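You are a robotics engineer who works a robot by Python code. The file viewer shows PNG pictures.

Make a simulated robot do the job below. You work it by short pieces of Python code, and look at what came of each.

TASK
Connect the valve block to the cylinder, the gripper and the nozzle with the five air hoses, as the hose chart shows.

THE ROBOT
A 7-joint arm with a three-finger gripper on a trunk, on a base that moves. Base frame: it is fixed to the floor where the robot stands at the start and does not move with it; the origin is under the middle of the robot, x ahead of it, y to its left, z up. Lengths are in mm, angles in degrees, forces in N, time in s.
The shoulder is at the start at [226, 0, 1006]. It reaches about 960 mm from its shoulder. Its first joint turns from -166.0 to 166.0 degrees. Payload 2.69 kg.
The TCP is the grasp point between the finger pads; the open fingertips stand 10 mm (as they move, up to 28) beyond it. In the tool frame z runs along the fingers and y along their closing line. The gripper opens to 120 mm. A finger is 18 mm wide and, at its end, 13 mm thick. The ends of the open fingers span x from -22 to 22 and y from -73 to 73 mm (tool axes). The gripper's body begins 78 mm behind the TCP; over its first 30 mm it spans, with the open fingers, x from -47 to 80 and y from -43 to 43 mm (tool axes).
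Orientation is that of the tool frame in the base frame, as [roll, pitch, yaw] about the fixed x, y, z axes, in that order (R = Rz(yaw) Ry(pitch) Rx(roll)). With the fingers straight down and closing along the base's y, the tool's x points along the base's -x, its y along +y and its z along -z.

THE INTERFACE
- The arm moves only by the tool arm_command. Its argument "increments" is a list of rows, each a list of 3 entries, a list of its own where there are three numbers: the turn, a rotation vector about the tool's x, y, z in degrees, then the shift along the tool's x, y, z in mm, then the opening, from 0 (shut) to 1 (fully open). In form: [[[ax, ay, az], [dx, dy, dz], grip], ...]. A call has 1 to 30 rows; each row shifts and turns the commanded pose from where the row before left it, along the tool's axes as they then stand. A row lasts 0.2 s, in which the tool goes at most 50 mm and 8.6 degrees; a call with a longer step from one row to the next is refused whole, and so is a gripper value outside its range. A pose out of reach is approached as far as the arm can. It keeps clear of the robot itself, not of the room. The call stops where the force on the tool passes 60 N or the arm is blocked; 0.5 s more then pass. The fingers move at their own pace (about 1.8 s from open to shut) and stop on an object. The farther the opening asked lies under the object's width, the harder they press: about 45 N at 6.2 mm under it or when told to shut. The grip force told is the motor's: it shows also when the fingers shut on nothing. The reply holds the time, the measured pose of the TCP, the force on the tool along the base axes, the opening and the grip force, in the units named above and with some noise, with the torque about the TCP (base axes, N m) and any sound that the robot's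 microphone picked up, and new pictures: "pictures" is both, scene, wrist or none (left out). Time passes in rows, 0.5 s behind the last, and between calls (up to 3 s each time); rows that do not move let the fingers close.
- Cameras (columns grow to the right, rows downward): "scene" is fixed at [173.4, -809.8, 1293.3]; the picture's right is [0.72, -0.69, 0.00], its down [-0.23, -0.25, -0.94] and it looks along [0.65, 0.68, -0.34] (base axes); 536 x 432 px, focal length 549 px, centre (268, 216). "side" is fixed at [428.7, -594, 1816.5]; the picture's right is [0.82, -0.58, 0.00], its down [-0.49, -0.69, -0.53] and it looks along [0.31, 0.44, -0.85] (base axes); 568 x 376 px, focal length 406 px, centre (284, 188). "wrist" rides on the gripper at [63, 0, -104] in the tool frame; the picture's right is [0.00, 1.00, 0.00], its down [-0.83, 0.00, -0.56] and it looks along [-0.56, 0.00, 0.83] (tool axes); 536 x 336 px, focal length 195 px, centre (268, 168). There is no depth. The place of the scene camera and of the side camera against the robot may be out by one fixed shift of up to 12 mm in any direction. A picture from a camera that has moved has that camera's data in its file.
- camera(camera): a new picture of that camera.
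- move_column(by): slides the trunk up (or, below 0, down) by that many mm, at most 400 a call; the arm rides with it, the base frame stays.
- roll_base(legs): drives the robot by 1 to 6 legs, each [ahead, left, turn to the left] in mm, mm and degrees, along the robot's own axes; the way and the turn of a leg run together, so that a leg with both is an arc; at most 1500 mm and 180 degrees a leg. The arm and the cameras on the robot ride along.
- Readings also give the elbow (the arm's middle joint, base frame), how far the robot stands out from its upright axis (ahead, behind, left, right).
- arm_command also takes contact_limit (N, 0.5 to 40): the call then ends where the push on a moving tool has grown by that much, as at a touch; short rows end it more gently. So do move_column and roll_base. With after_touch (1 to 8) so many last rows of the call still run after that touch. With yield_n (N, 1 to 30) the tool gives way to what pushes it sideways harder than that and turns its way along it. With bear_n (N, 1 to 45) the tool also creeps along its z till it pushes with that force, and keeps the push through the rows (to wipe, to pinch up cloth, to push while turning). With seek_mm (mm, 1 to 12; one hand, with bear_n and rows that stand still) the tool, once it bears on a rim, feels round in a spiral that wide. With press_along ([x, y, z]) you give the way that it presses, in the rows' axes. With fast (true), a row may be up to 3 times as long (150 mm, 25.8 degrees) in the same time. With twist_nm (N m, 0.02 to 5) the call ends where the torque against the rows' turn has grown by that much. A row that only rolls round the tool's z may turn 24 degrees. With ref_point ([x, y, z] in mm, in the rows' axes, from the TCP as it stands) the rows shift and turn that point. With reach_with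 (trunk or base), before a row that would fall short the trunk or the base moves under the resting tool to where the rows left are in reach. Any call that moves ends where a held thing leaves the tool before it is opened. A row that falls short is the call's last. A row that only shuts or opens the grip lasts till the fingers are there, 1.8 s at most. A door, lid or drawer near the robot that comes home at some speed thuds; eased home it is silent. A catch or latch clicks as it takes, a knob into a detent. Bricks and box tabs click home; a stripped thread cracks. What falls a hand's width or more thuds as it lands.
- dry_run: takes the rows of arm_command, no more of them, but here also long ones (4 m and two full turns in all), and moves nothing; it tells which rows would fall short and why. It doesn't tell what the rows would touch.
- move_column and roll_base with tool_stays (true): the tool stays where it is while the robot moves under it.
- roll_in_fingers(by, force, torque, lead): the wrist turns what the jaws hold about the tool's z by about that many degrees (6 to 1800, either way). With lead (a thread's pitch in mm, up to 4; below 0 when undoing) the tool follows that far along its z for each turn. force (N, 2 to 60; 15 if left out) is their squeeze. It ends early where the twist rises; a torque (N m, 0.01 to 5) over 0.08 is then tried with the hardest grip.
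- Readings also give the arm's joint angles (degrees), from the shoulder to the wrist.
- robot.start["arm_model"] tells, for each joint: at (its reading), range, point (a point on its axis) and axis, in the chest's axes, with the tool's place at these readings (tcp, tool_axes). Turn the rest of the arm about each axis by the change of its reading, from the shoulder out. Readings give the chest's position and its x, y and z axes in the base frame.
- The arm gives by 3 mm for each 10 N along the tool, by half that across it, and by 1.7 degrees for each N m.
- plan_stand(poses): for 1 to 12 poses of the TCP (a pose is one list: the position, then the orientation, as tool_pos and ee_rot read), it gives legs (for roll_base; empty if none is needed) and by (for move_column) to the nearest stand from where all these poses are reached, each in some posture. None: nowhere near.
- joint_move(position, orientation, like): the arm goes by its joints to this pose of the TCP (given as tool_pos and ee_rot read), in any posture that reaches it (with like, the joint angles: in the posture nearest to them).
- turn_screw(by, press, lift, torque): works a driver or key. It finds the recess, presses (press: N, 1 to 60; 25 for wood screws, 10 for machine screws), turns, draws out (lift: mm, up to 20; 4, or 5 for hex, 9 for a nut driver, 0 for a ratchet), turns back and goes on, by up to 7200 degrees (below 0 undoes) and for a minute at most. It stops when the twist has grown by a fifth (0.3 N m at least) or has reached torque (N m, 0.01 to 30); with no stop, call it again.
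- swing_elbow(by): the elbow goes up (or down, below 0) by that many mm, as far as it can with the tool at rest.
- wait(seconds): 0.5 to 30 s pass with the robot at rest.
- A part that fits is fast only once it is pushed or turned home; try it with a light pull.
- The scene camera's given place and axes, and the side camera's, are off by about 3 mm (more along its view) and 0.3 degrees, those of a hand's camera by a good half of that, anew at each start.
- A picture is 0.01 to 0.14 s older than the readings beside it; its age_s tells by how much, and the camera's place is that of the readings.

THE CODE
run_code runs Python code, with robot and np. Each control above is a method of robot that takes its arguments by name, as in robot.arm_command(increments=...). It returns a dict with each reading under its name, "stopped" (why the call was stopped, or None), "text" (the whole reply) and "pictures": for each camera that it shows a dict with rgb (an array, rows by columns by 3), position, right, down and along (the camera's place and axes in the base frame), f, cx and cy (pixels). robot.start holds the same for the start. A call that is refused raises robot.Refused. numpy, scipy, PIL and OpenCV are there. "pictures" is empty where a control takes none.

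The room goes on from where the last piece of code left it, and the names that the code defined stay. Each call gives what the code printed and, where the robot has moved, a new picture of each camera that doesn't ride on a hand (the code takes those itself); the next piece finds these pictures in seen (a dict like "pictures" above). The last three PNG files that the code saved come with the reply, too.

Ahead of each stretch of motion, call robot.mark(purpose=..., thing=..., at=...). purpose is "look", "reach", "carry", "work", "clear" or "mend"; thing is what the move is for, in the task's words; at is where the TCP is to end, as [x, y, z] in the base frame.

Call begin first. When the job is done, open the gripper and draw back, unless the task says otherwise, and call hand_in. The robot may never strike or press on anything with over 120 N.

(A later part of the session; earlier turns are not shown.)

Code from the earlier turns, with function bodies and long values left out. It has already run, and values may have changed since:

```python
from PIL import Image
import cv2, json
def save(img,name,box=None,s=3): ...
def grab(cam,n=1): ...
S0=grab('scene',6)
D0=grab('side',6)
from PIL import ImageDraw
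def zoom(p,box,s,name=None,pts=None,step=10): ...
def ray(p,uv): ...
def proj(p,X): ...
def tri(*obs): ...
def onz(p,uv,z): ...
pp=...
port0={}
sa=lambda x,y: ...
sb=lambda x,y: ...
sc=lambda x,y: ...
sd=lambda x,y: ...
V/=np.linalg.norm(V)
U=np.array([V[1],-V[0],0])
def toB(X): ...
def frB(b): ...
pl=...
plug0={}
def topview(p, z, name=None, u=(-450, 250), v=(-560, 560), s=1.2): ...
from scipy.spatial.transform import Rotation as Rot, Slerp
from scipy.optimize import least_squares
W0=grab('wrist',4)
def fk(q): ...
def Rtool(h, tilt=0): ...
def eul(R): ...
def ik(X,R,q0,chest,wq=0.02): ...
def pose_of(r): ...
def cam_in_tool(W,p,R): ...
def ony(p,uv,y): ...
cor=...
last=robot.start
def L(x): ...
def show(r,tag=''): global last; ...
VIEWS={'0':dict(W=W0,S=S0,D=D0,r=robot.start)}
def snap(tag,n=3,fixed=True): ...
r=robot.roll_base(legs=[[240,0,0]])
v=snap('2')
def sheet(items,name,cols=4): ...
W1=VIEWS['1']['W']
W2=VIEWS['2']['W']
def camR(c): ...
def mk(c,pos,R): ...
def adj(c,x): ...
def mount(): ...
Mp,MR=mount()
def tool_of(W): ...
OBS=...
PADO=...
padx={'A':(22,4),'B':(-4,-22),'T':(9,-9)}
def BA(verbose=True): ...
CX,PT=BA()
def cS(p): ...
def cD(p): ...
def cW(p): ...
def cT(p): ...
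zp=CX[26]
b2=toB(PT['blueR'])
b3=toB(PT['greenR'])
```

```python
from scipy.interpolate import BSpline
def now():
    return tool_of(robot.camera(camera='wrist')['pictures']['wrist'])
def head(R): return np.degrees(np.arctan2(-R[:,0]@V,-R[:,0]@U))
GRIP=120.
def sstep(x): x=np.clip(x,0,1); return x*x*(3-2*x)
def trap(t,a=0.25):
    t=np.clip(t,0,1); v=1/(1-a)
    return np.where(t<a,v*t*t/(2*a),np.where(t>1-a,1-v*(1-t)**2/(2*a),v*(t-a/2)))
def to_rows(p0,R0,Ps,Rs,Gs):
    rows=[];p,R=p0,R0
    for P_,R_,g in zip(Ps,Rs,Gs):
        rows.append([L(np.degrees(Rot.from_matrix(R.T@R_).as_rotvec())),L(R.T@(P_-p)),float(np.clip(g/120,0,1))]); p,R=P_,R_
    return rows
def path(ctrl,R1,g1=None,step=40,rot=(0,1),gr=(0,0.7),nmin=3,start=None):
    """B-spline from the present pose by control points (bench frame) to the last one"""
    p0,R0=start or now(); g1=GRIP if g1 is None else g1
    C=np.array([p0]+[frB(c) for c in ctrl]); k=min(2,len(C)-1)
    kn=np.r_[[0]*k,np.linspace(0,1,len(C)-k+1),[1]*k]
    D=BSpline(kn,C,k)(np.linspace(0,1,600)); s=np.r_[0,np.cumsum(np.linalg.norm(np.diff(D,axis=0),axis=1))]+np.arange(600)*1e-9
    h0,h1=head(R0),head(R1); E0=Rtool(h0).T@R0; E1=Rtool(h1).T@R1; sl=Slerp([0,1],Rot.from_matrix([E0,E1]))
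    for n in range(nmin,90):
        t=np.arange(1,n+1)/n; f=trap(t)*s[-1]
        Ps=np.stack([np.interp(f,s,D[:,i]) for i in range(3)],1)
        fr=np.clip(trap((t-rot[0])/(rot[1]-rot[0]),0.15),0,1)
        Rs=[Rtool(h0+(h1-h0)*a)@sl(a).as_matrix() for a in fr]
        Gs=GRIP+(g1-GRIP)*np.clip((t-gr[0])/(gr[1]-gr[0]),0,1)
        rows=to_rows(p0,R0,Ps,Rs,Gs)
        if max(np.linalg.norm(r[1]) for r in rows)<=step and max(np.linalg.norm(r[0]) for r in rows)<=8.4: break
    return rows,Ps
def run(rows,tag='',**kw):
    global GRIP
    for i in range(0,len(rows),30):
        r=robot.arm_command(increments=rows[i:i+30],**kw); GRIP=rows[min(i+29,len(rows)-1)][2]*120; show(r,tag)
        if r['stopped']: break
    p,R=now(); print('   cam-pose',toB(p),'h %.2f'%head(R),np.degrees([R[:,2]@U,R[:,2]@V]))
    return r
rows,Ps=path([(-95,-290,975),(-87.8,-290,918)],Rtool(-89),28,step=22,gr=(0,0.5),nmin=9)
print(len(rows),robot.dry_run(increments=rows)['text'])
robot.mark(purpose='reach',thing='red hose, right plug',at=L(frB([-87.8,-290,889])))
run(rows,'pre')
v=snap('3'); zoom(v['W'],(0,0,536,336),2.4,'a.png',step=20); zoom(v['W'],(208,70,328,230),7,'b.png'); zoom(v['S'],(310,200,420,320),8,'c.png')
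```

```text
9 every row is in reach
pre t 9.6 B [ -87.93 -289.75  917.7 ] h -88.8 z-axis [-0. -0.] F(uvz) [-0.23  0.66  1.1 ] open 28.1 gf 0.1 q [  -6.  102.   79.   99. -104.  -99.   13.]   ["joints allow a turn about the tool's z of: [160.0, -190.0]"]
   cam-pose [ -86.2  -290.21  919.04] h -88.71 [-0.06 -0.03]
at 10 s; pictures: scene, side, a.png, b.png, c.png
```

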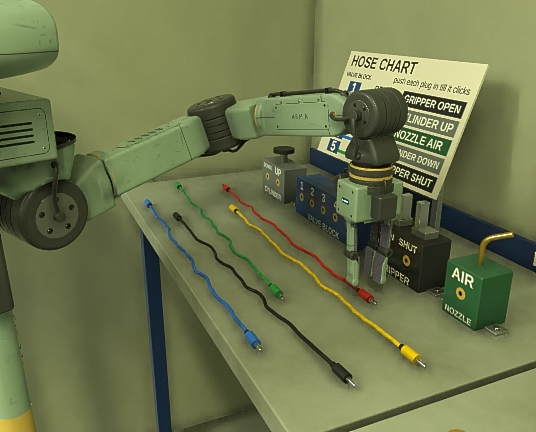

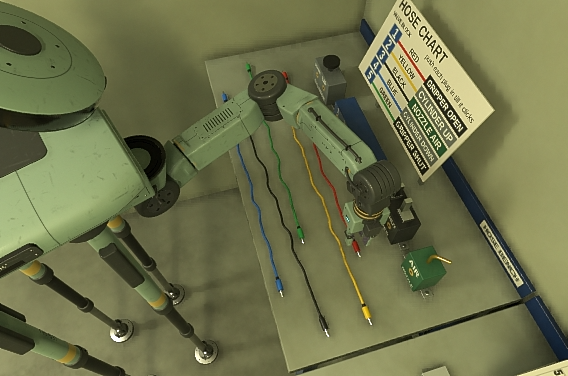

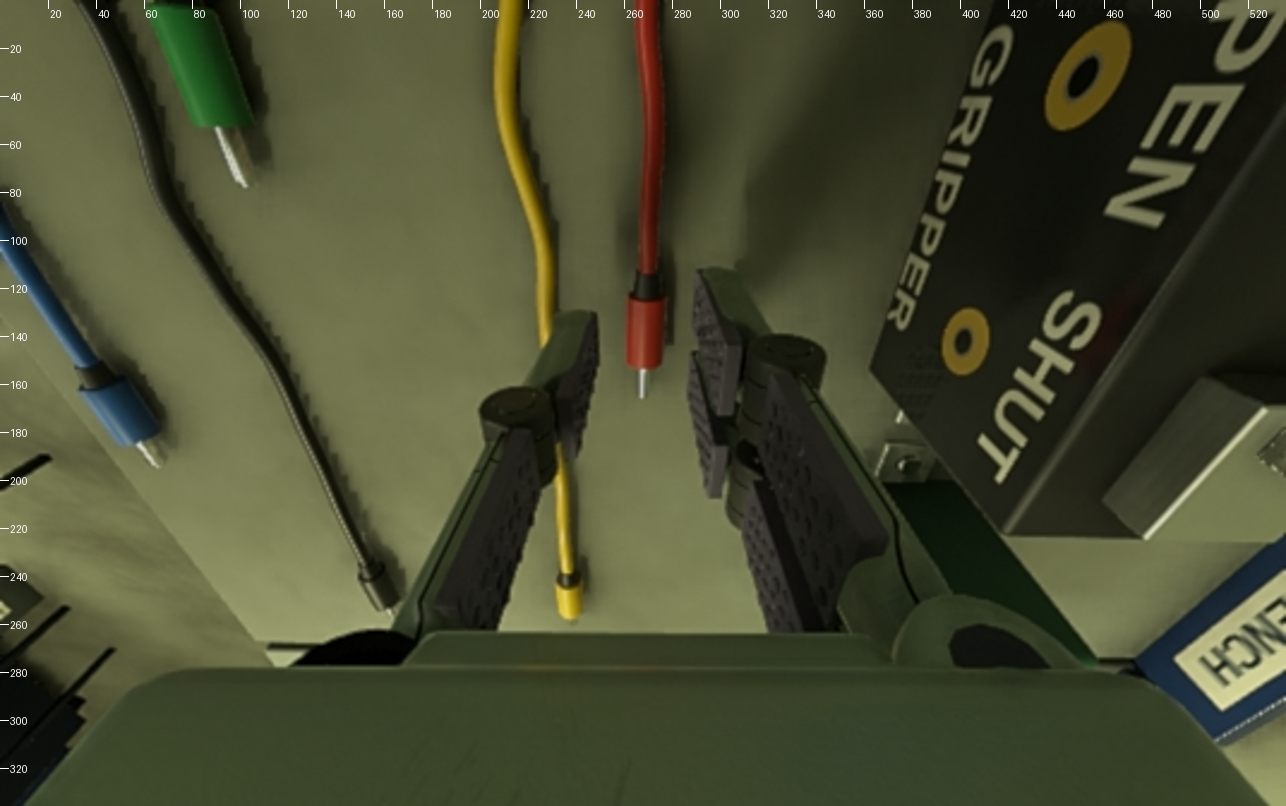

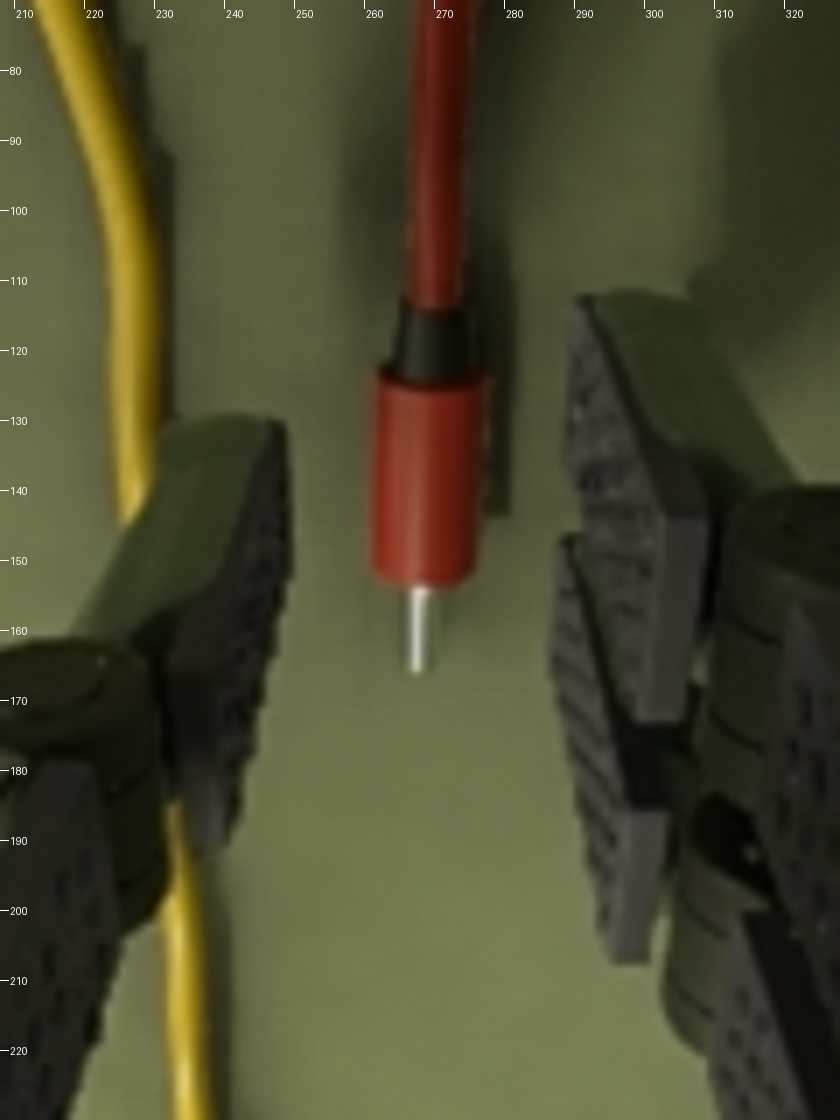

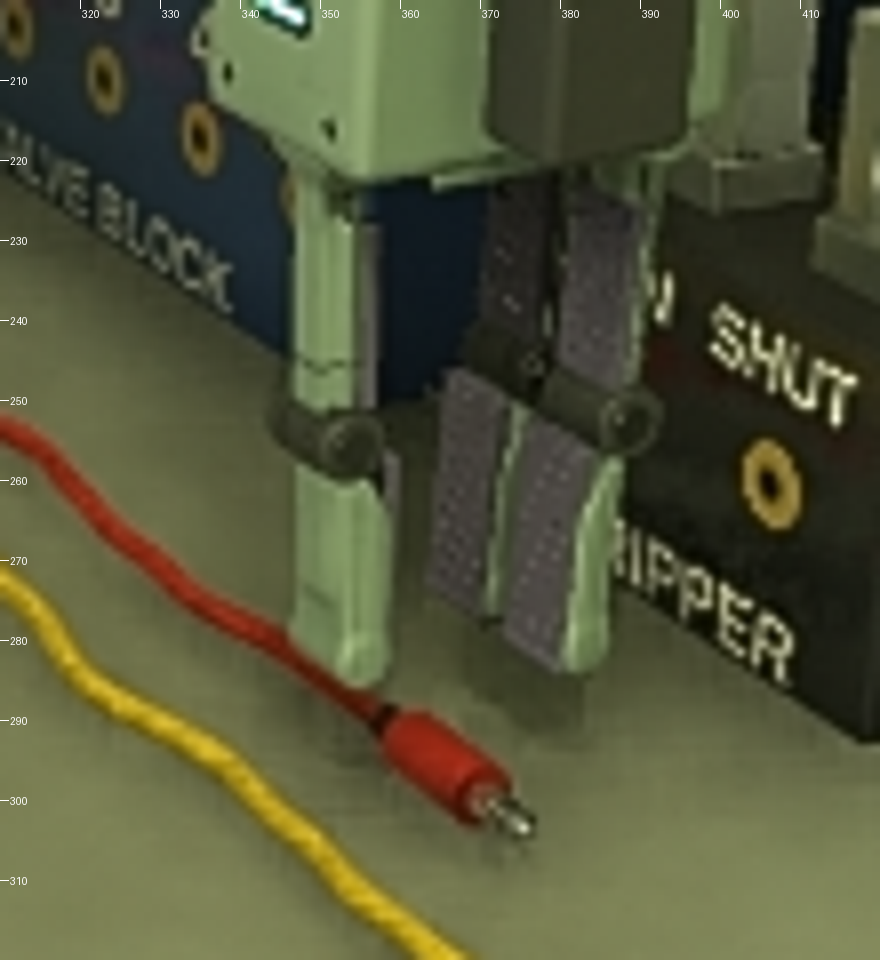

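```python
for i in range(4):
    r=robot.wait(seconds=0.5); show(r,'w'); p,R=now(); print('   cam',toB(p),head(R), 'fk',toB(np.array(r['chest position'])+np.array(r['chest axes']).T@fk(r['joint angles'])[0]),r['chest position'])
C=cT(W0)
def onx(p,uv,x):
    o,d=ray(p,uv);return o+d*(x-o[0])/d[0]
print(onx(C,(290.3,112.2),21.8),onx(C,(288,146.7),-4.2),onx(C,(248.8,130),8.8))
p,R=pose_of(r); S=cS(S0)
for X,uv in [((-22,15),(380,284)),((22,15),(363.3,274)),((4,15),(370.5,278))]:
    print([(z,proj(S,p+R@[X[0],X[1],z])-uv) for z in (25,28)])
```

```text
w t 10.1 B [ -88.   -289.88  917.8 ] h -88.8 z-axis [-0. -0.] F(uvz) [ 0.43  0.58 -0.6 ] open 28.1 gf 0.0 q [  -6.  102.   79.   99. -104.  -99.   13.]   ['mean force: [0.0, 0.14, -0.04]']
   cam [ -86.31 -290.25  919.14] -88.72526470019744 fk [ -88.71 -289.08  918.7 ] [363.4, 0.6, 1006.6]
w t 10.6 B [ -88.   -289.88  917.8 ] h -88.8 z-axis [-0. -0.] F(uvz) [0.47 0.16 0.  ] open 28.1 gf 0.0 q [  -6.  102.   79.   99. -104.  -99.   13.]   ['mean force: [-0.45, -0.08, 0.24]']
   cam [ -86.31 -290.25  919.14] -88.72753298906385 fk [ -88.71 -289.08  918.7 ] [363.4, 0.6, 1006.6]
w t 11.1 B [ -88.   -289.88  917.8 ] h -88.8 z-axis [-0. -0.] F(uvz) [-0.3  -1.27  1.1 ] open 28.1 gf 0.1 q [  -6.  102.   79.   99. -104.  -99.   13.]   ['mean force: [0.31, 0.16, -0.35]']
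   cam [ -86.31 -290.25  919.14] -88.72753298906385 fk [ -88.71 -289.08  918.7 ] [363.4, 0.6, 1006.6]
w t 11.7 B [ -88.   -289.88  917.8 ] h -88.8 z-axis [-0. -0.] F(uvz) [-0.25  0.12  0.  ] open 28.1 gf 0.1 q [  -6.  102.   79.   99. -104.  -99.   13.]   ['mean force: [0.12, 0.07, -0.12]']
   cam [ -86.31 -290.25  919.14] -88.72526470019744 fk [ -88.71 -289.08  918.7 ] [363.4, 0.6, 1006.6]
[21.8  13.87 24.54] [-4.2  14.04 25.75] [  8.8  -14.14  25.55]
[(25, array([-0.65, -1.48])), (28, array([-0.78,  0.25]))]
[(25, array([-0.3 , -2.63])), (28, array([-0.41, -0.96]))]
[(25, array([-0.98, -2.19])), (28, array([-1.1 , -0.49]))]
at 12 s; pictures: scene, side
```

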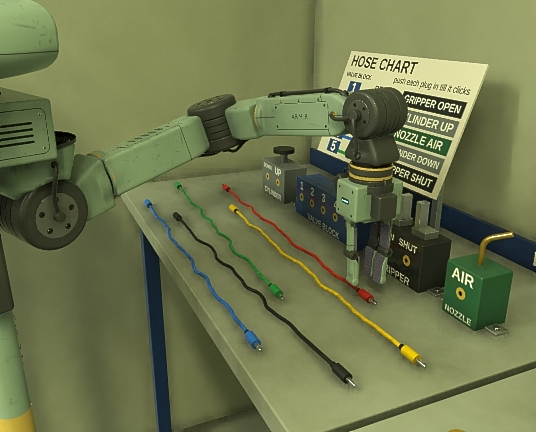

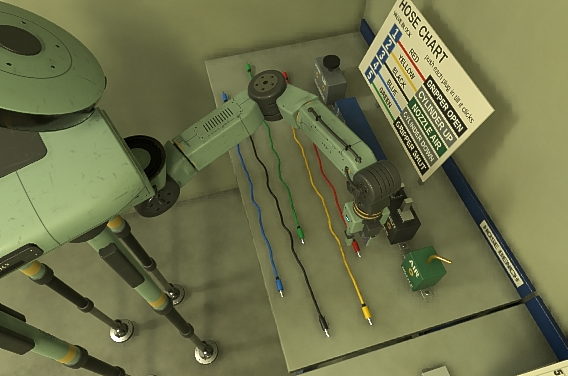

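```python
W3=VIEWS['3']['W']
def bil(img,q):
    q=(np.asarray(q)-0.5).astype(np.float32)
    return cv2.remap(img.astype(np.float32),q[...,0],q[...,1],cv2.INTER_CUBIC)
def ring(W,b,rad=14,s=8,dbg=None):
    """centre of a port's brass ring on the face plane; returns pixel and bench point"""
    g=np.arange(-rad,rad,1/s); VV,ZZ=np.meshgrid(b[1]-g,b[2]-g)
    im=bil(W['rgb'],proj(W,frB(np.stack([np.full_like(VV,b[0]),VV,ZZ],-1))))
    y=im[...,0]-im[...,2]
    c=np.array([rad*s,rad*s],float)
    m=y>(np.percentile(y,90)+np.percentile(y,20))/2
    n,lab,st,ce=cv2.connectedComponentsWithStats(m.astype(np.uint8)); c=ce[1+np.argmax(st[1:,4])]
    for it in range(2):
        an=np.radians(np.arange(0,360,6)); rr=np.arange(6.5,11.5,0.1)*s
        q=c+rr[None,:,None]*np.stack([np.cos(an),np.sin(an)],1)[:,None,:]
        pr=bil(y,q+0.5); gr=-np.gradient(cv2.GaussianBlur(pr,(9,1),2.5),axis=1); i=gr.argmax(1); E=q[np.arange(len(an)),i]; w=gr.max(1); ok=w>0.5*np.median(w)
        sol=least_squares(lambda x:np.linalg.norm(E[ok]-x[:2],axis=1)-x[2],np.r_[c,9*s],loss='cauchy',f_scale=0.2*s); c=sol.x[:2]
    B=np.array([b[0],b[1]+rad-c[0]/s,b[2]+rad-c[1]/s])
    if dbg is not None:
        I=np.clip(im*1.4,0,255).astype(np.uint8).copy(); cv2.circle(I,tuple(int(round(a)) for a in c),int(sol.x[2]),(255,0,255),1); dbg.append(Image.fromarray(I))
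    return proj(W,frB(B)),B,sol.x[2]/s
dbg=[]
for n in ['OPEN','SHUT']:
    uv,B,rr=ring(cW(W3),toB(PT[n]),dbg=dbg); print(n,uv,B,rr); OBS.append(('W','3',n,uv,.3))
print(ring(cW(W2),toB(PT['SHUT']),dbg=dbg))
sheet(dbg,'b.png')
OBS+=[('W','3','redR',(268.6,138.4),.4),('W','3','yellowR',(237.1,249.8),.6)]
CX,PT=BA()
zp=CX[26]
sheet([topview(cW(W3),zp,None,(b[0]-15,b[0]+15),(b[1]-40,b[1]+40),12) for b in [toB(PT[k]) for k in ['redR','blueR','greenR']]],'a.png',1)
```

```text
OPEN [451.75  32.73] [  -0.53 -223.55  907.42] 8.967918951887599
SHUT [401.77 142.52] [  -0.61 -281.86  907.15] 8.956882033384014
(array([418.84,  92.6 ]), array([  -0.61, -283.16,  904.45]), np.float64(9.209035484055505))
rms 0.7703489789295048 
S [ 0.48  1.56 -0.36 -0.11  0.07 -0.01] 
D [-0.03  0.63  0.59 -0.1   0.11  0.11] 
W [-0.76 -1.15  1.72  0.23  0.26  0.08] [0.24 0.56 0.81 0.08 0.08 0.07] 
shift [ -2.01  -6.11 -10.58] rest [  8.93 -37.44 904.91   2.     2.61 866.53] [0.92 0.97 1.07 0.83 2.34 1.01]
1 [  2.24  88.99 904.91] [1.26 1.23 1.07]
2 [  2.1   40.76 904.91] [1.11 1.08 1.07]
3 [  2.    -7.85 904.91] [0.98 0.95 1.07]
4 [  1.86 -56.19 904.9 ] [0.85 0.83 1.07]
5 [   1.69 -104.09  904.9 ] [0.74 0.74 1.07]
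AIR [   0.89 -408.54  904.91] [0.54 0.51 1.07]
DOWN [  2.7  273.88 904.9 ] [1.86 1.96 1.07]
OPEN [   1.52 -223.16  904.93] [0.44 0.26 1.07]
SHUT [   1.23 -282.96  904.89] [0.35 0.37 1.07]
UP [  2.53 213.17 904.91] [1.65 1.69 1.07]
blackR [-225.94 -454.65  866.44] [0.58 0.53 1.04]
blueR [-296.7  -340.26  866.31] [0.37 0.35 1.03]
greenR [-208.05 -225.49  866.42] [0.45 0.42 1.04]
redR [ -86.24 -299.73  866.68] [0.3  0.34 1.03]
yellowR [-123.56 -459.3   866.81] [0.48 0.52 1.03]
('W', '0', 'blueR') [-0.85  0.86]
('W', '0', 'blackR') [-1.23  1.44]
('W', '2', 'SHUT') [0.74 0.22]
('W', '2', 'OPEN') [0.97 0.14]
at 12 s; pictures: b.png, a.png
```

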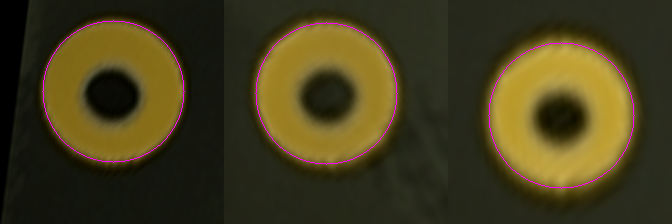

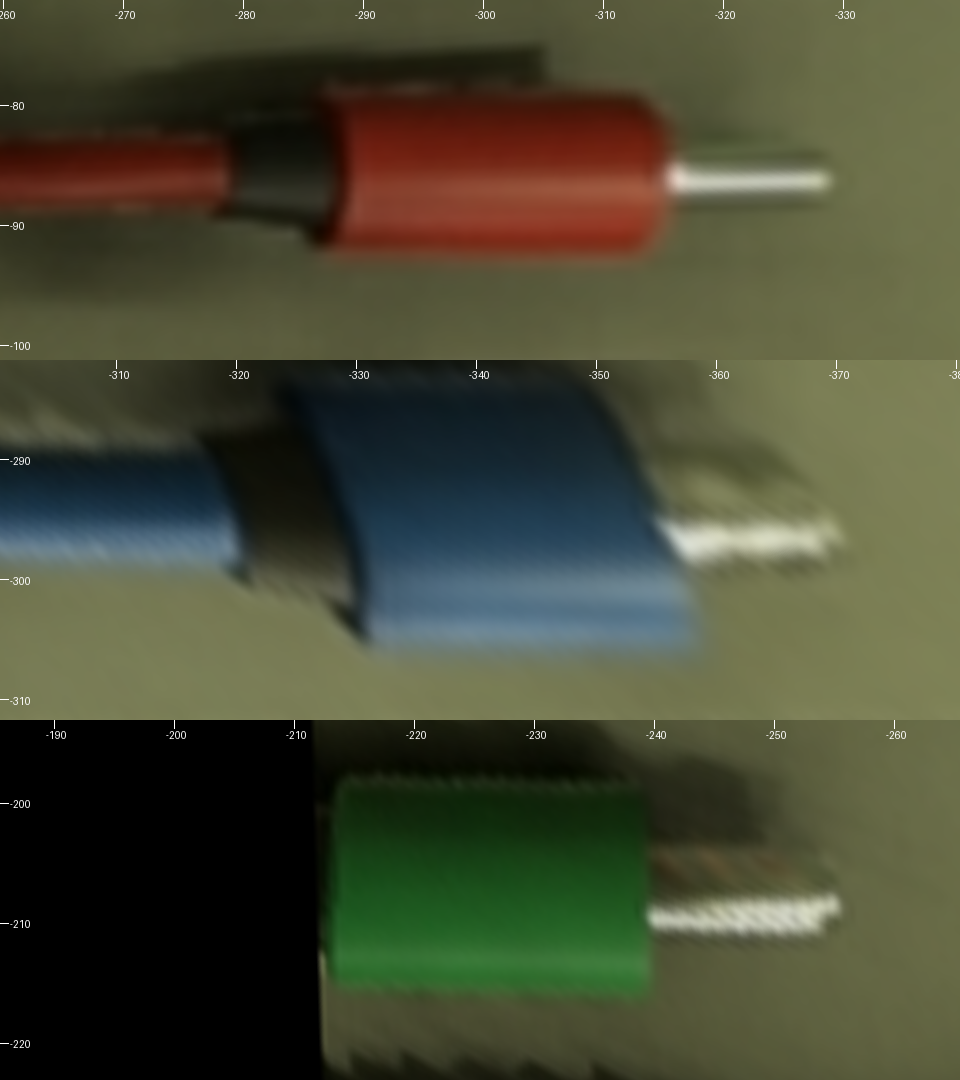

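```python
Mp,MR=mount(); print(Mp)
def vpose(v,lam):
    p1,R1=tool_of(v['W']); p2,R2=pose_of(v['r'])
    return p1+(p2-p1)*lam, R1@Rot.from_rotvec(lam*Rot.from_matrix(R1.T@R2).as_rotvec()).as_matrix()
def BA2(lam,sp=0.4,sr=0.06,verbose=True):
    names=sorted({o[2] for o in OBS}); X0=np.array([{**port0,**plug0}[n] for n in names])-[0,8,14]
    vws=sorted({o[1] for o in OBS if o[0]=='W'}); nv=len(vws); base={k:vpose(VIEWS[k],lam) for k in vws}
    def f(x):
        sh=x[18:21]; zt=x[21]; zb=x[22]; dv=x[28:28+6*nv].reshape(-1,6); P=dict(zip(names,x[28+6*nv:].reshape(-1,3)))
        S=adj(dict(S0,position=S0['position']+sh),x[0:6]); D=adj(dict(D0,position=D0['position']+sh),x[6:12])
        C=adj(mk(W0,Mp,MR),x[12:18]); CR=camR(C)
        tp={k:(base[k][0]+d[:3],base[k][1]@Rot.from_rotvec(np.radians(d[3:])).as_matrix()) for k,d in zip(vws,dv)}
        Wc={k:mk(C,p+R@C['position'],R@CR) for k,(p,R) in tp.items()}
        res=[]
        for c,vw,n,uv,sg in OBS:
            res+=list((proj(S if c=='S' else D if c=='D' else Wc[vw],P[n])-uv)/sg)
        for c,vw,xy,uv in PADO:
            p,R=tp[vw]; res+=list((proj(S,p+R@[xy[0],xy[1],zt+(x[27] if abs(xy[1])<30 else 0)])-uv)/.7)
        for k,v in cor.items():
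            y=-60 if k=='T' else 60; a,b=padx[k]
            for X,uv in zip([(a-.2,y,zt),(b+.2,y,zt),(a-.8,y,zb),(b+.4,y,zb)],v): res+=list((proj(C,X)-uv)/.8)
        for X,uv in [((21.8,14),(290.3,112.2)),((-4.2,14),(288,146.7)),((8.8,-14),(248.8,130))]: res+=list((proj(C,[*X,zt+x[27]])-uv)/.6)
        for n in port0:
            b=toB(P[n]); res+=[(b[2]-x[23])/.1,(b[0]-x[24]-x[25]*b[1]/1000)/.2]
        for n in names:
            if n[-1] in 'RL' and n not in port0: res+=[(P[n][2]-x[26])/.3]
        res+=list(x[:18]/np.array([3,3,5,.3,.3,.3]*2+[1.8,1.8,3,.18,.18,.18]))+list(sh/7)+[(x[27]-17.5)/.7,(zt-9.5)/1.0]+list((dv/([sp]*3+[sr]*3)).ravel())
        return np.array(res)
    x0=np.r_[np.zeros(21),10,-39,905,0,0,867,17.5,np.zeros(6*nv),X0.ravel()]
    s=least_squares(f,x0); x=s.x; sd=np.sqrt(np.diag(np.linalg.inv(s.jac.T@s.jac)))
    P=dict(zip(names,x[28+6*nv:].reshape(-1,3)))
    print('lam',lam,'chi2',np.sum(s.fun**2))
    if verbose:
        print('S',x[:6],'\nD',x[6:12],'\nW',x[12:18],sd[12:18],'\nshift',x[18:21],'rest',x[21:28],sd[21:28]); print(dict(zip(vws,x[28:28+6*nv].reshape(-1,6))))
        for i,n in enumerate(names): print(n,toB(P[n]))
        for i,o in enumerate(OBS):
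            if np.abs(s.fun[2*i:2*i+2]).max()>1.5: print(o[:3],s.fun[2*i:2*i+2]*o[4])
    return x,P
PADO+=[('S','3',(-22,14),(380,284)),('S','3',(22,14),(363.3,274)),('S','3',(4,14),(370.5,278))]
for lam in (0,0.5,1): BA2(lam,0.02,0.03,False)
CX,PT=BA2(0.5); print(cT(W0)['position'])
```

```text
[  61.93   -0.4  -104.72]
lam 0 chi2 112.7293419587667
lam 0.5 chi2 88.33792860891194
lam 1 chi2 89.56891054010856
lam 0.5 chi2 76.05145865450422
S [ 0.72  1.02  0.76 -0.1  -0.07 -0.01] 
D [-0.24  1.23  1.43 -0.09  0.    0.04] 
W [-0.39 -1.31  1.74  0.26 -0.06 -0.07] [0.29 0.57 0.81 0.1  0.11 0.08] 
shift [ -0.97  -5.71 -11.71] rest [  8.88 -37.59 905.31  -0.69   1.03 867.09  17.7 ] [0.92 0.97 1.1  0.92 2.45 1.05 0.45]
{'0': array([ 0.3 , -0.05,  0.58,  0.01, -0.05,  0.02]), '1': array([-0.26, -0.01, -0.19,  0.  , -0.  , -0.  ]), '2': array([ 0.21,  0.02, -0.11, -0.  ,  0.03, -0.  ]), '3': array([-0.25,  0.05, -0.23, -0.  ,  0.  ,  0.  ])}
1 [ -0.58  88.63 905.31]
2 [ -0.65  40.51 905.31]
3 [ -0.66  -7.97 905.31]
4 [ -0.73 -56.19 905.3 ]
5 [  -0.82 -103.97  905.3 ]
AIR [  -1.14 -407.52  905.31]
DOWN [ -0.42 273.08 905.3 ]
OPEN [  -0.84 -223.01  905.34]
SHUT [  -1.01 -282.16  905.27]
UP [ -0.49 212.51 905.31]
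blackR [-226.95 -454.08  867.1 ]
blueR [-298.06 -340.18  866.93]
greenR [-209.36 -225.13  866.94]
redR [ -87.75 -298.94  867.18]
yellowR [-124.88 -458.15  867.29]
('W', '0', 'blackR') [-0.49  0.99]
('W', '2', 'blackR') [ 0.14 -1.23]
[  62.05   -0.79 -102.54]
at 12 s; pictures: none, as the robot has not moved
```

```python
def now():
    return vpose(dict(W=robot.camera(camera='wrist')['pictures']['wrist'],r=last),0.5)
def camW(v):
    p,R=vpose(v,0.5); C=cT(v['W']); return mk(C,p+R@C['position'],R@camR(C))
def plug_axis(yaw,pitch):
    # tool frame; yaw>0 toward tool +y, pitch>0 tip down
    a,b=np.radians([yaw,pitch]); return np.array([-np.cos(a)*np.cos(b),np.sin(a)*np.cos(b),np.sin(b)])
def contours(C,x,parts=('side','front','rear')):
    f=x[:3]; a=plug_axis(x[3],x[4]); w=C['position']-f; e1=w-(w@a)*a; d=np.linalg.norm(e1); e1/=d; e2=np.cross(a,e1)
    out=[]
    def line(r0,r1,s0,s1,n):
        for sg in (1,-1):
            t=np.linspace(0,1,n)[:,None]; r=r0+(r1-r0)*t; c=r/d
            out.append(f+a*(s0+(s1-s0)*t)+r*(c*e1+sg*np.sqrt(1-c*c)*e2))
    def arc(r,s,n,lim=70):
        t=np.radians(np.linspace(-lim,lim,n))[:,None]; out.append(f+a*s+r*(np.cos(t)*e1+np.sin(t)*e2))
    if 'side' in parts: line(7,7,-24,-2,14)
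    if 'front' in parts: arc(7,0,12)
    if 'rear' in parts: arc(7,-26,12,60)
    if 'pin' in parts: line(3,3,6,14,6)
    if 'tip' in parts: arc(2,16,5)
    if 'collar' in parts: line(5,4,-28,-33.5,5); arc(4,-34,5,45)
    return [proj(C,o) for o in out]
def fit_plug(C,x0,sig,parts=('side','front','rear'),rs=(4,2.5,1.5,1.2)):
    x=np.array(x0,float); x0=x.copy(); img=cv2.GaussianBlur(C['rgb'].astype(np.float32),(0,0),0.5)
    for rr in rs:
        cs=contours(C,x,parts); Q=np.vstack(cs); T=np.vstack([np.gradient(c,axis=0) for c in cs]); N=np.stack([-T[:,1],T[:,0]],1); N/=np.linalg.norm(N,axis=1)[:,None]
        t=np.arange(-rr-.5,rr+.51,0.1); pr=bil(img,Q[:,None]+t[None,:,None]*N[:,None])
        g=np.linalg.norm(pr[:,10:]-pr[:,:-10],axis=2); tt=t[5:-5]; i=(g*np.exp(-(tt/rr)**2*.3)).argmax(1); E=Q+tt[i][:,None]*N; w=np.clip(g.max(1)/15,0,1)
        s=least_squares(lambda y:np.r_[w*np.sum((np.vstack(contours(C,y,parts))-E)*N,1)/.4,(y-x0)/sig],x,loss='soft_l1'); x=s.x
    return x,np.sqrt(np.mean(s.fun[:-5]**2))*.4
def overlay(C,x,box=(228,95,308,215),s=8,extra=None,gain=1.3):
    im=zoom(np.clip(C['rgb']*gain,0,255).astype(np.uint8),box,s); d=ImageDraw.Draw(im)
    for c in contours(C,x,('side','front','rear','pin','tip','collar')):
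        for q in c:
            a,b=(q[0]-box[0])*s,(q[1]-box[1])*s; d.ellipse([a-1.2,b-1.2,a+1.2,b+1.2],fill=(0,255,255))
    if extra is not None:
        for q in extra:
            a,b=(q[0]-box[0])*s,(q[1]-box[1])*s; d.ellipse([a-1.2,b-1.2,a+1.2,b+1.2],fill=(255,0,255))
    return im
ZP=867.1
def find_plug(v,cB,h,name='a.png'):
    p,R=vpose(v,0.5); C=cT(v['W']); a=-Rtool(h)[:,0]; f=R.T@(frB([cB[0],cB[1],ZP])+13*a-p); at=R.T@a
    x,e=fit_plug(C,[*f,np.degrees(np.arctan2(at[1],-at[0])),0],np.array([5,5,.02,8,.05]))
    F=toB(p+R@x[:3]); aw=R@plug_axis(x[3],x[4]); hh=np.degrees(np.arctan2(aw@V,aw@U))
    q=proj(C,x[:3]).astype(int)
    overlay(C,x,(q[0]-45,q[1]-65,q[0]+45,q[1]+45),7).save(name); print('plug in tool',x,'rms',round(e,2),'front B',F,'heading',round(hh,2))
    return F,hh
F,hh=find_plug(VIEWS['3'],toB(PT['redR']),-90); print(toB(now()[0]))
```

```text
plug in tool [-20.97   0.09  51.11  -1.95   0.01] rms 0.35 front B [ -86.76 -310.9   867.1 ] heading -90.71
[ -87.37 -290.    918.3 ]
at 12 s; pictures: a.png
```

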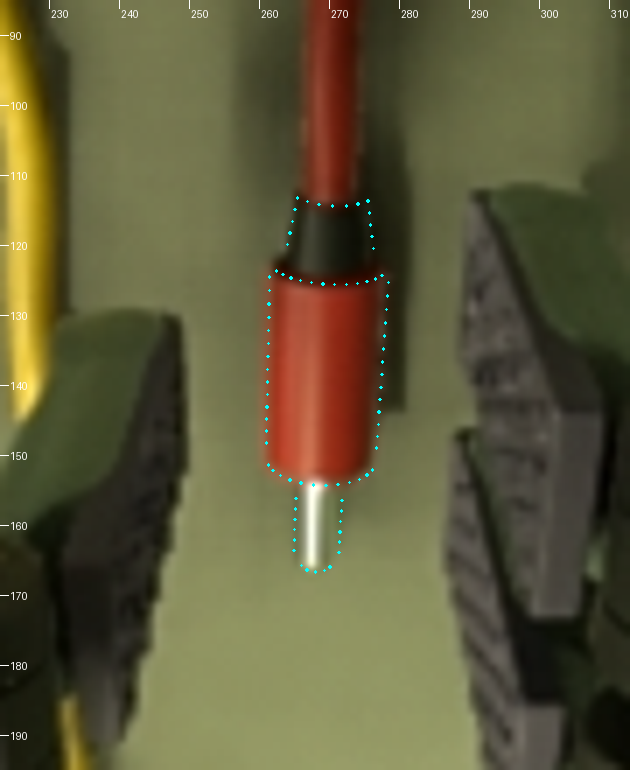

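```python
rows,Ps=path([(-87.2,-288.7,905),(-87.2,-288.7,888.7)],Rtool(-90),step=5)
robot.mark(purpose='reach',thing='red hose, right plug',at=L(Ps[-1]))
run(rows,'down',contact_limit=4)
v=snap('4'); F,hh=find_plug(v,toB(PT['redR']),-90); zoom(v['S'],(335,260,395,320),14,'c.png')
```

```text
down t 13.7 B [ -88.12 -288.01  889.7 ] h -90.4 z-axis [ 0. -0.] F(uvz) [ 0.38 -0.18 -0.4 ] open 28.1 gf 0.0 q [  -6.  100.   81.  101. -102.  -97.   14.]   ["joints allow a turn about the tool's z of: [160.0, -190.0]"]
   cam-pose [ -88.16 -288.07  889.49] h -90.36 [-0.02 -0.  ]
plug in tool [-22.56   0.19  22.4   -0.31   0.01] rms 0.32 front B [ -88.12 -310.63  867.1 ] heading -90.67
at 14 s; pictures: scene, side, a.png, c.png
```

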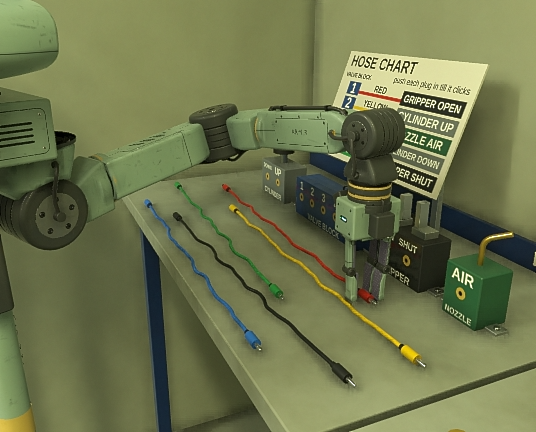

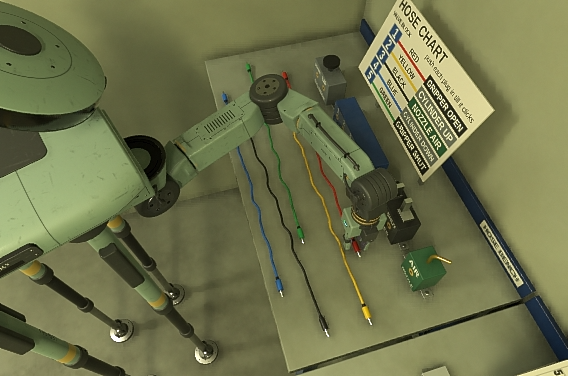

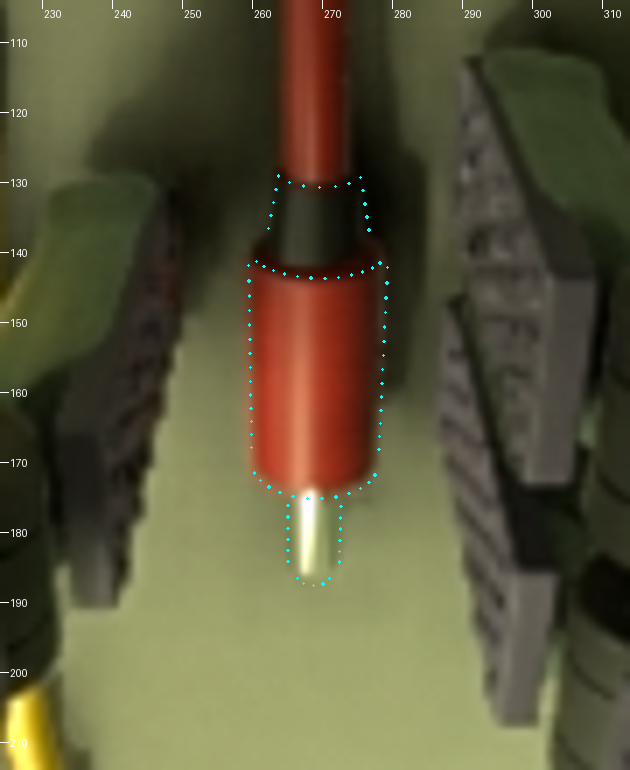

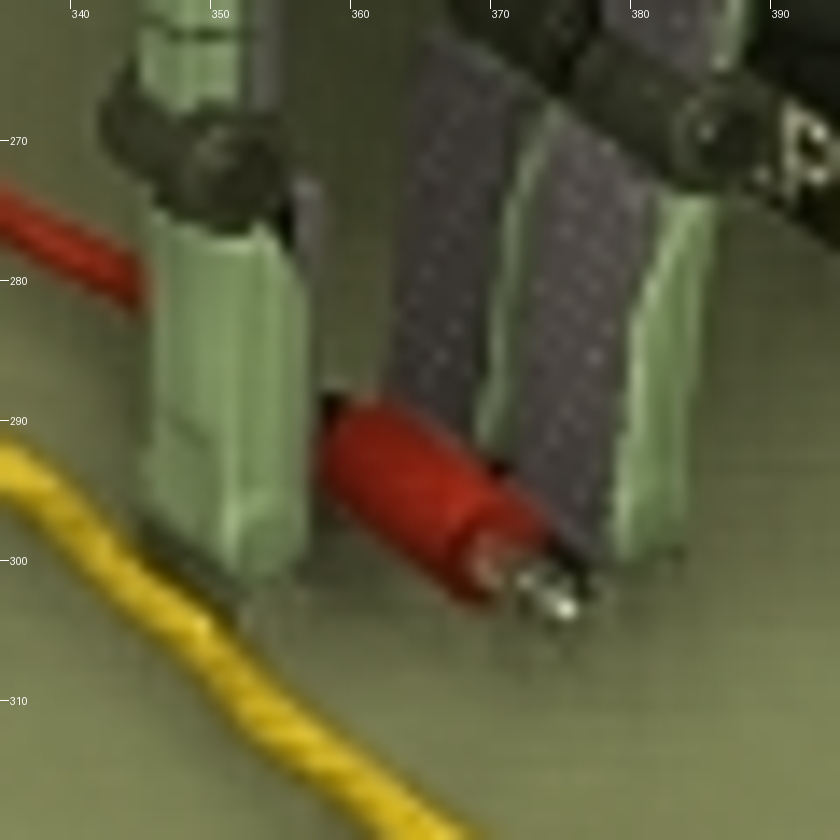

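```python
Z=[0.,0.,0.]
run([[Z,[0,0,0.8],20/120],[Z,Z,9.5/120],[Z,Z,9.5/120]],'close')
v=snap('5'); F,hh=find_plug(v,toB(PT['redR']),-90); zoom(v['S'],(335,260,395,320),14,'c.png'); zoom(np.clip(v['W']['rgb']*1.6,0,255).astype(np.uint8),(233,105,303,215),10,'b.png')
```

```text
close t 15.1 B [ -86.73 -287.42  888.1 ] h -90.4 z-axis [ 0. -0.] F(uvz) [ 0.48 -0.15  0.  ] open 14.1 gf 25.0 q [  -6.  100.   81.  101. -102.  -96.   14.]   ['mean force: [-0.46, 0.19, -0.09]', "joints allow a turn about the tool's z of: [160.0, -190.0]"]
   cam-pose [ -87.71 -288.15  888.28] h -90.34 [ 0.01 -0.03]
plug in tool [-21.85  -0.74  21.19  -1.23   0.01] rms 0.51 front B [ -88.58 -310.01  867.1 ] heading -91.57
at 15 s; pictures: scene, side, a.png, c.png, b.png
```

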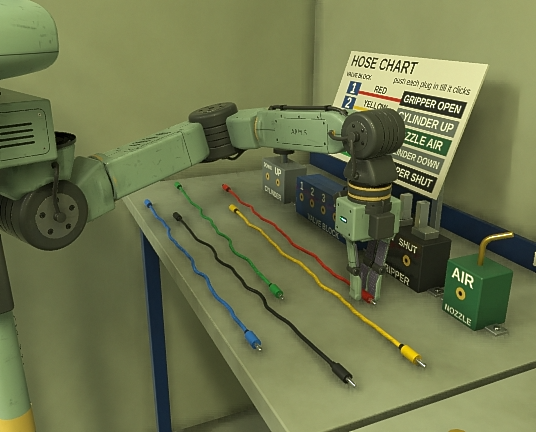

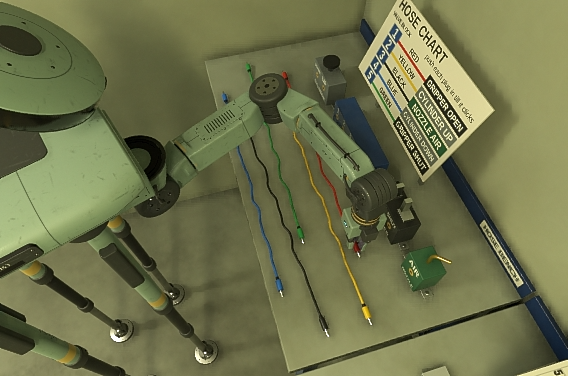

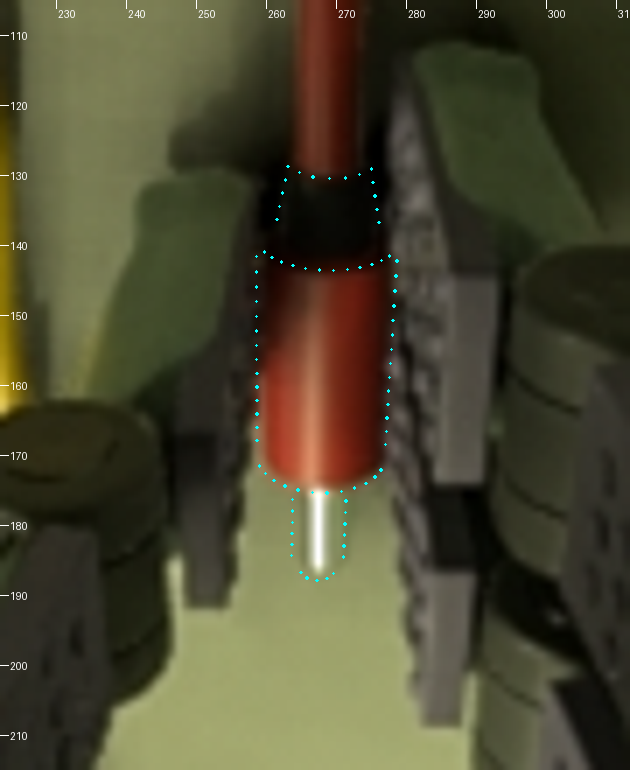

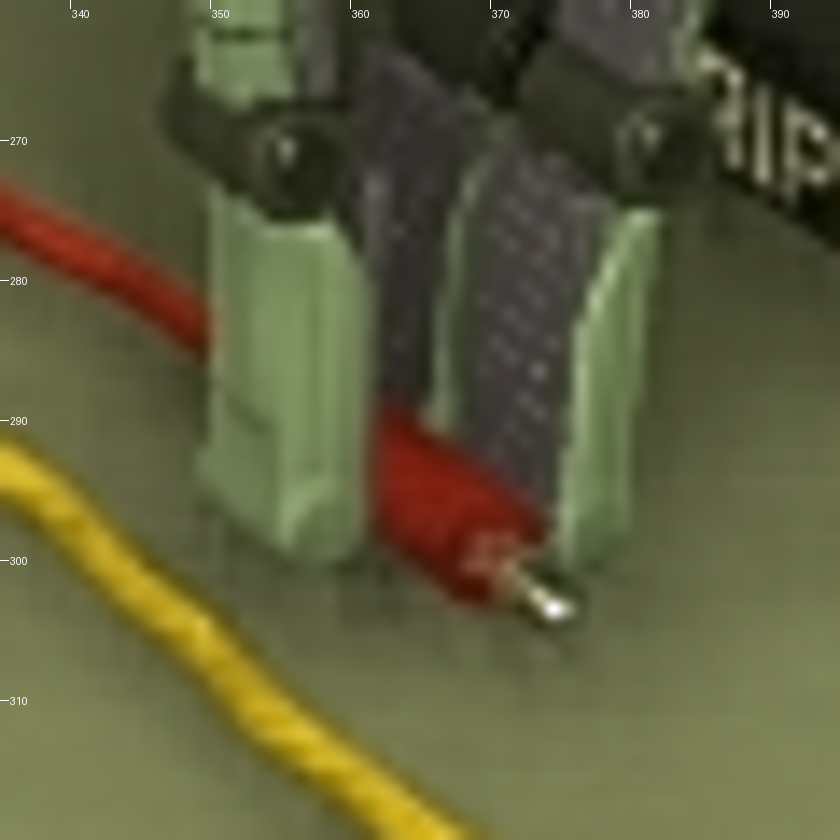

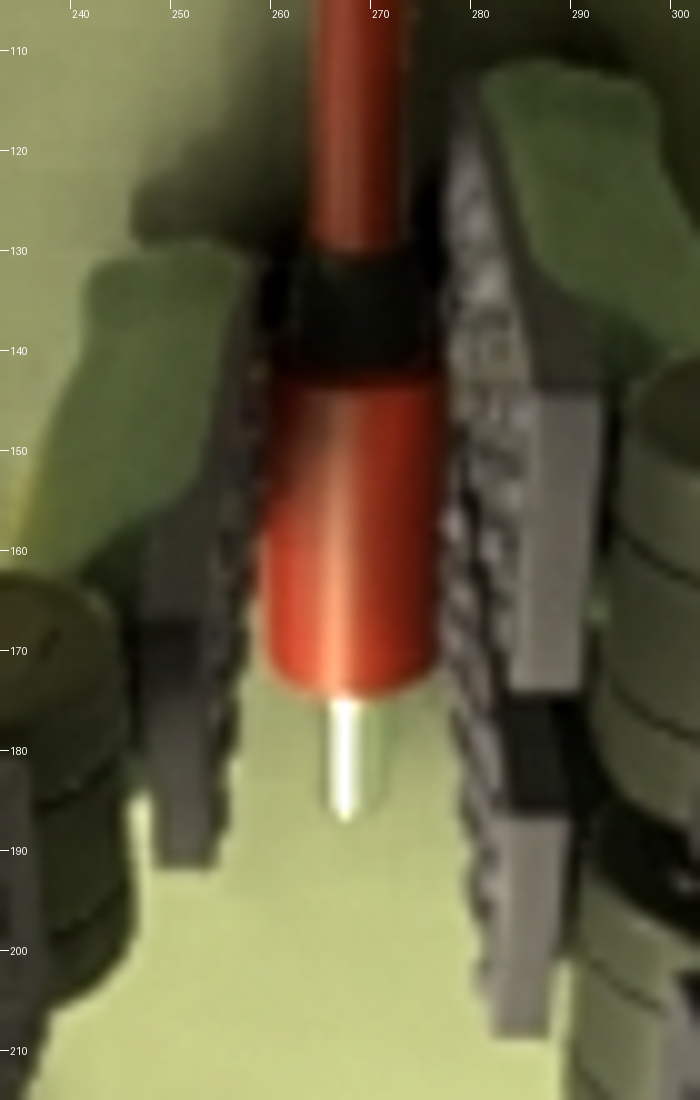

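```python
b=toB(PT['OPEN'])
rows,Ps=path([(-88,-288,925),(-80,b[1]-3,932),(b[0]-46,b[1],b[2]+21.4)],Rtool(0),step=25,rot=(0.08,0.92))
print(len(rows),robot.dry_run(increments=rows)['text'])
robot.mark(purpose='carry',thing='red hose, right plug, to GRIPPER OPEN',at=L(Ps[-1]))
run(rows,'carry')
v=snap('6'); zoom(v['W'],(0,0,536,336),2.4,'a.png',step=20); zoom(np.clip(v['W']['rgb']*1.3,0,255).astype(np.uint8),(233,115,303,225),10,'b.png'); zoom(v['S'],(335,215,405,275),14,'c.png')
```

```text
16 every row is in reach
carry t 18.5 B [ -46.18 -222.99  927.  ] h 0.1 z-axis [-0.   0.2] F(uvz) [ 0.66  0.23 -1.  ] open 14.1 gf 24.6 q [ -14.  110.   85.   95. -110.  -93.  -64.]   ["joints allow a turn about the tool's z of: [240.0, -110.0]"]
   cam-pose [ -46.89 -223.92  927.3 ] h 0.13 [-0.04  0.22]
at 19 s; pictures: scene, side, a.png, b.png, c.png
```

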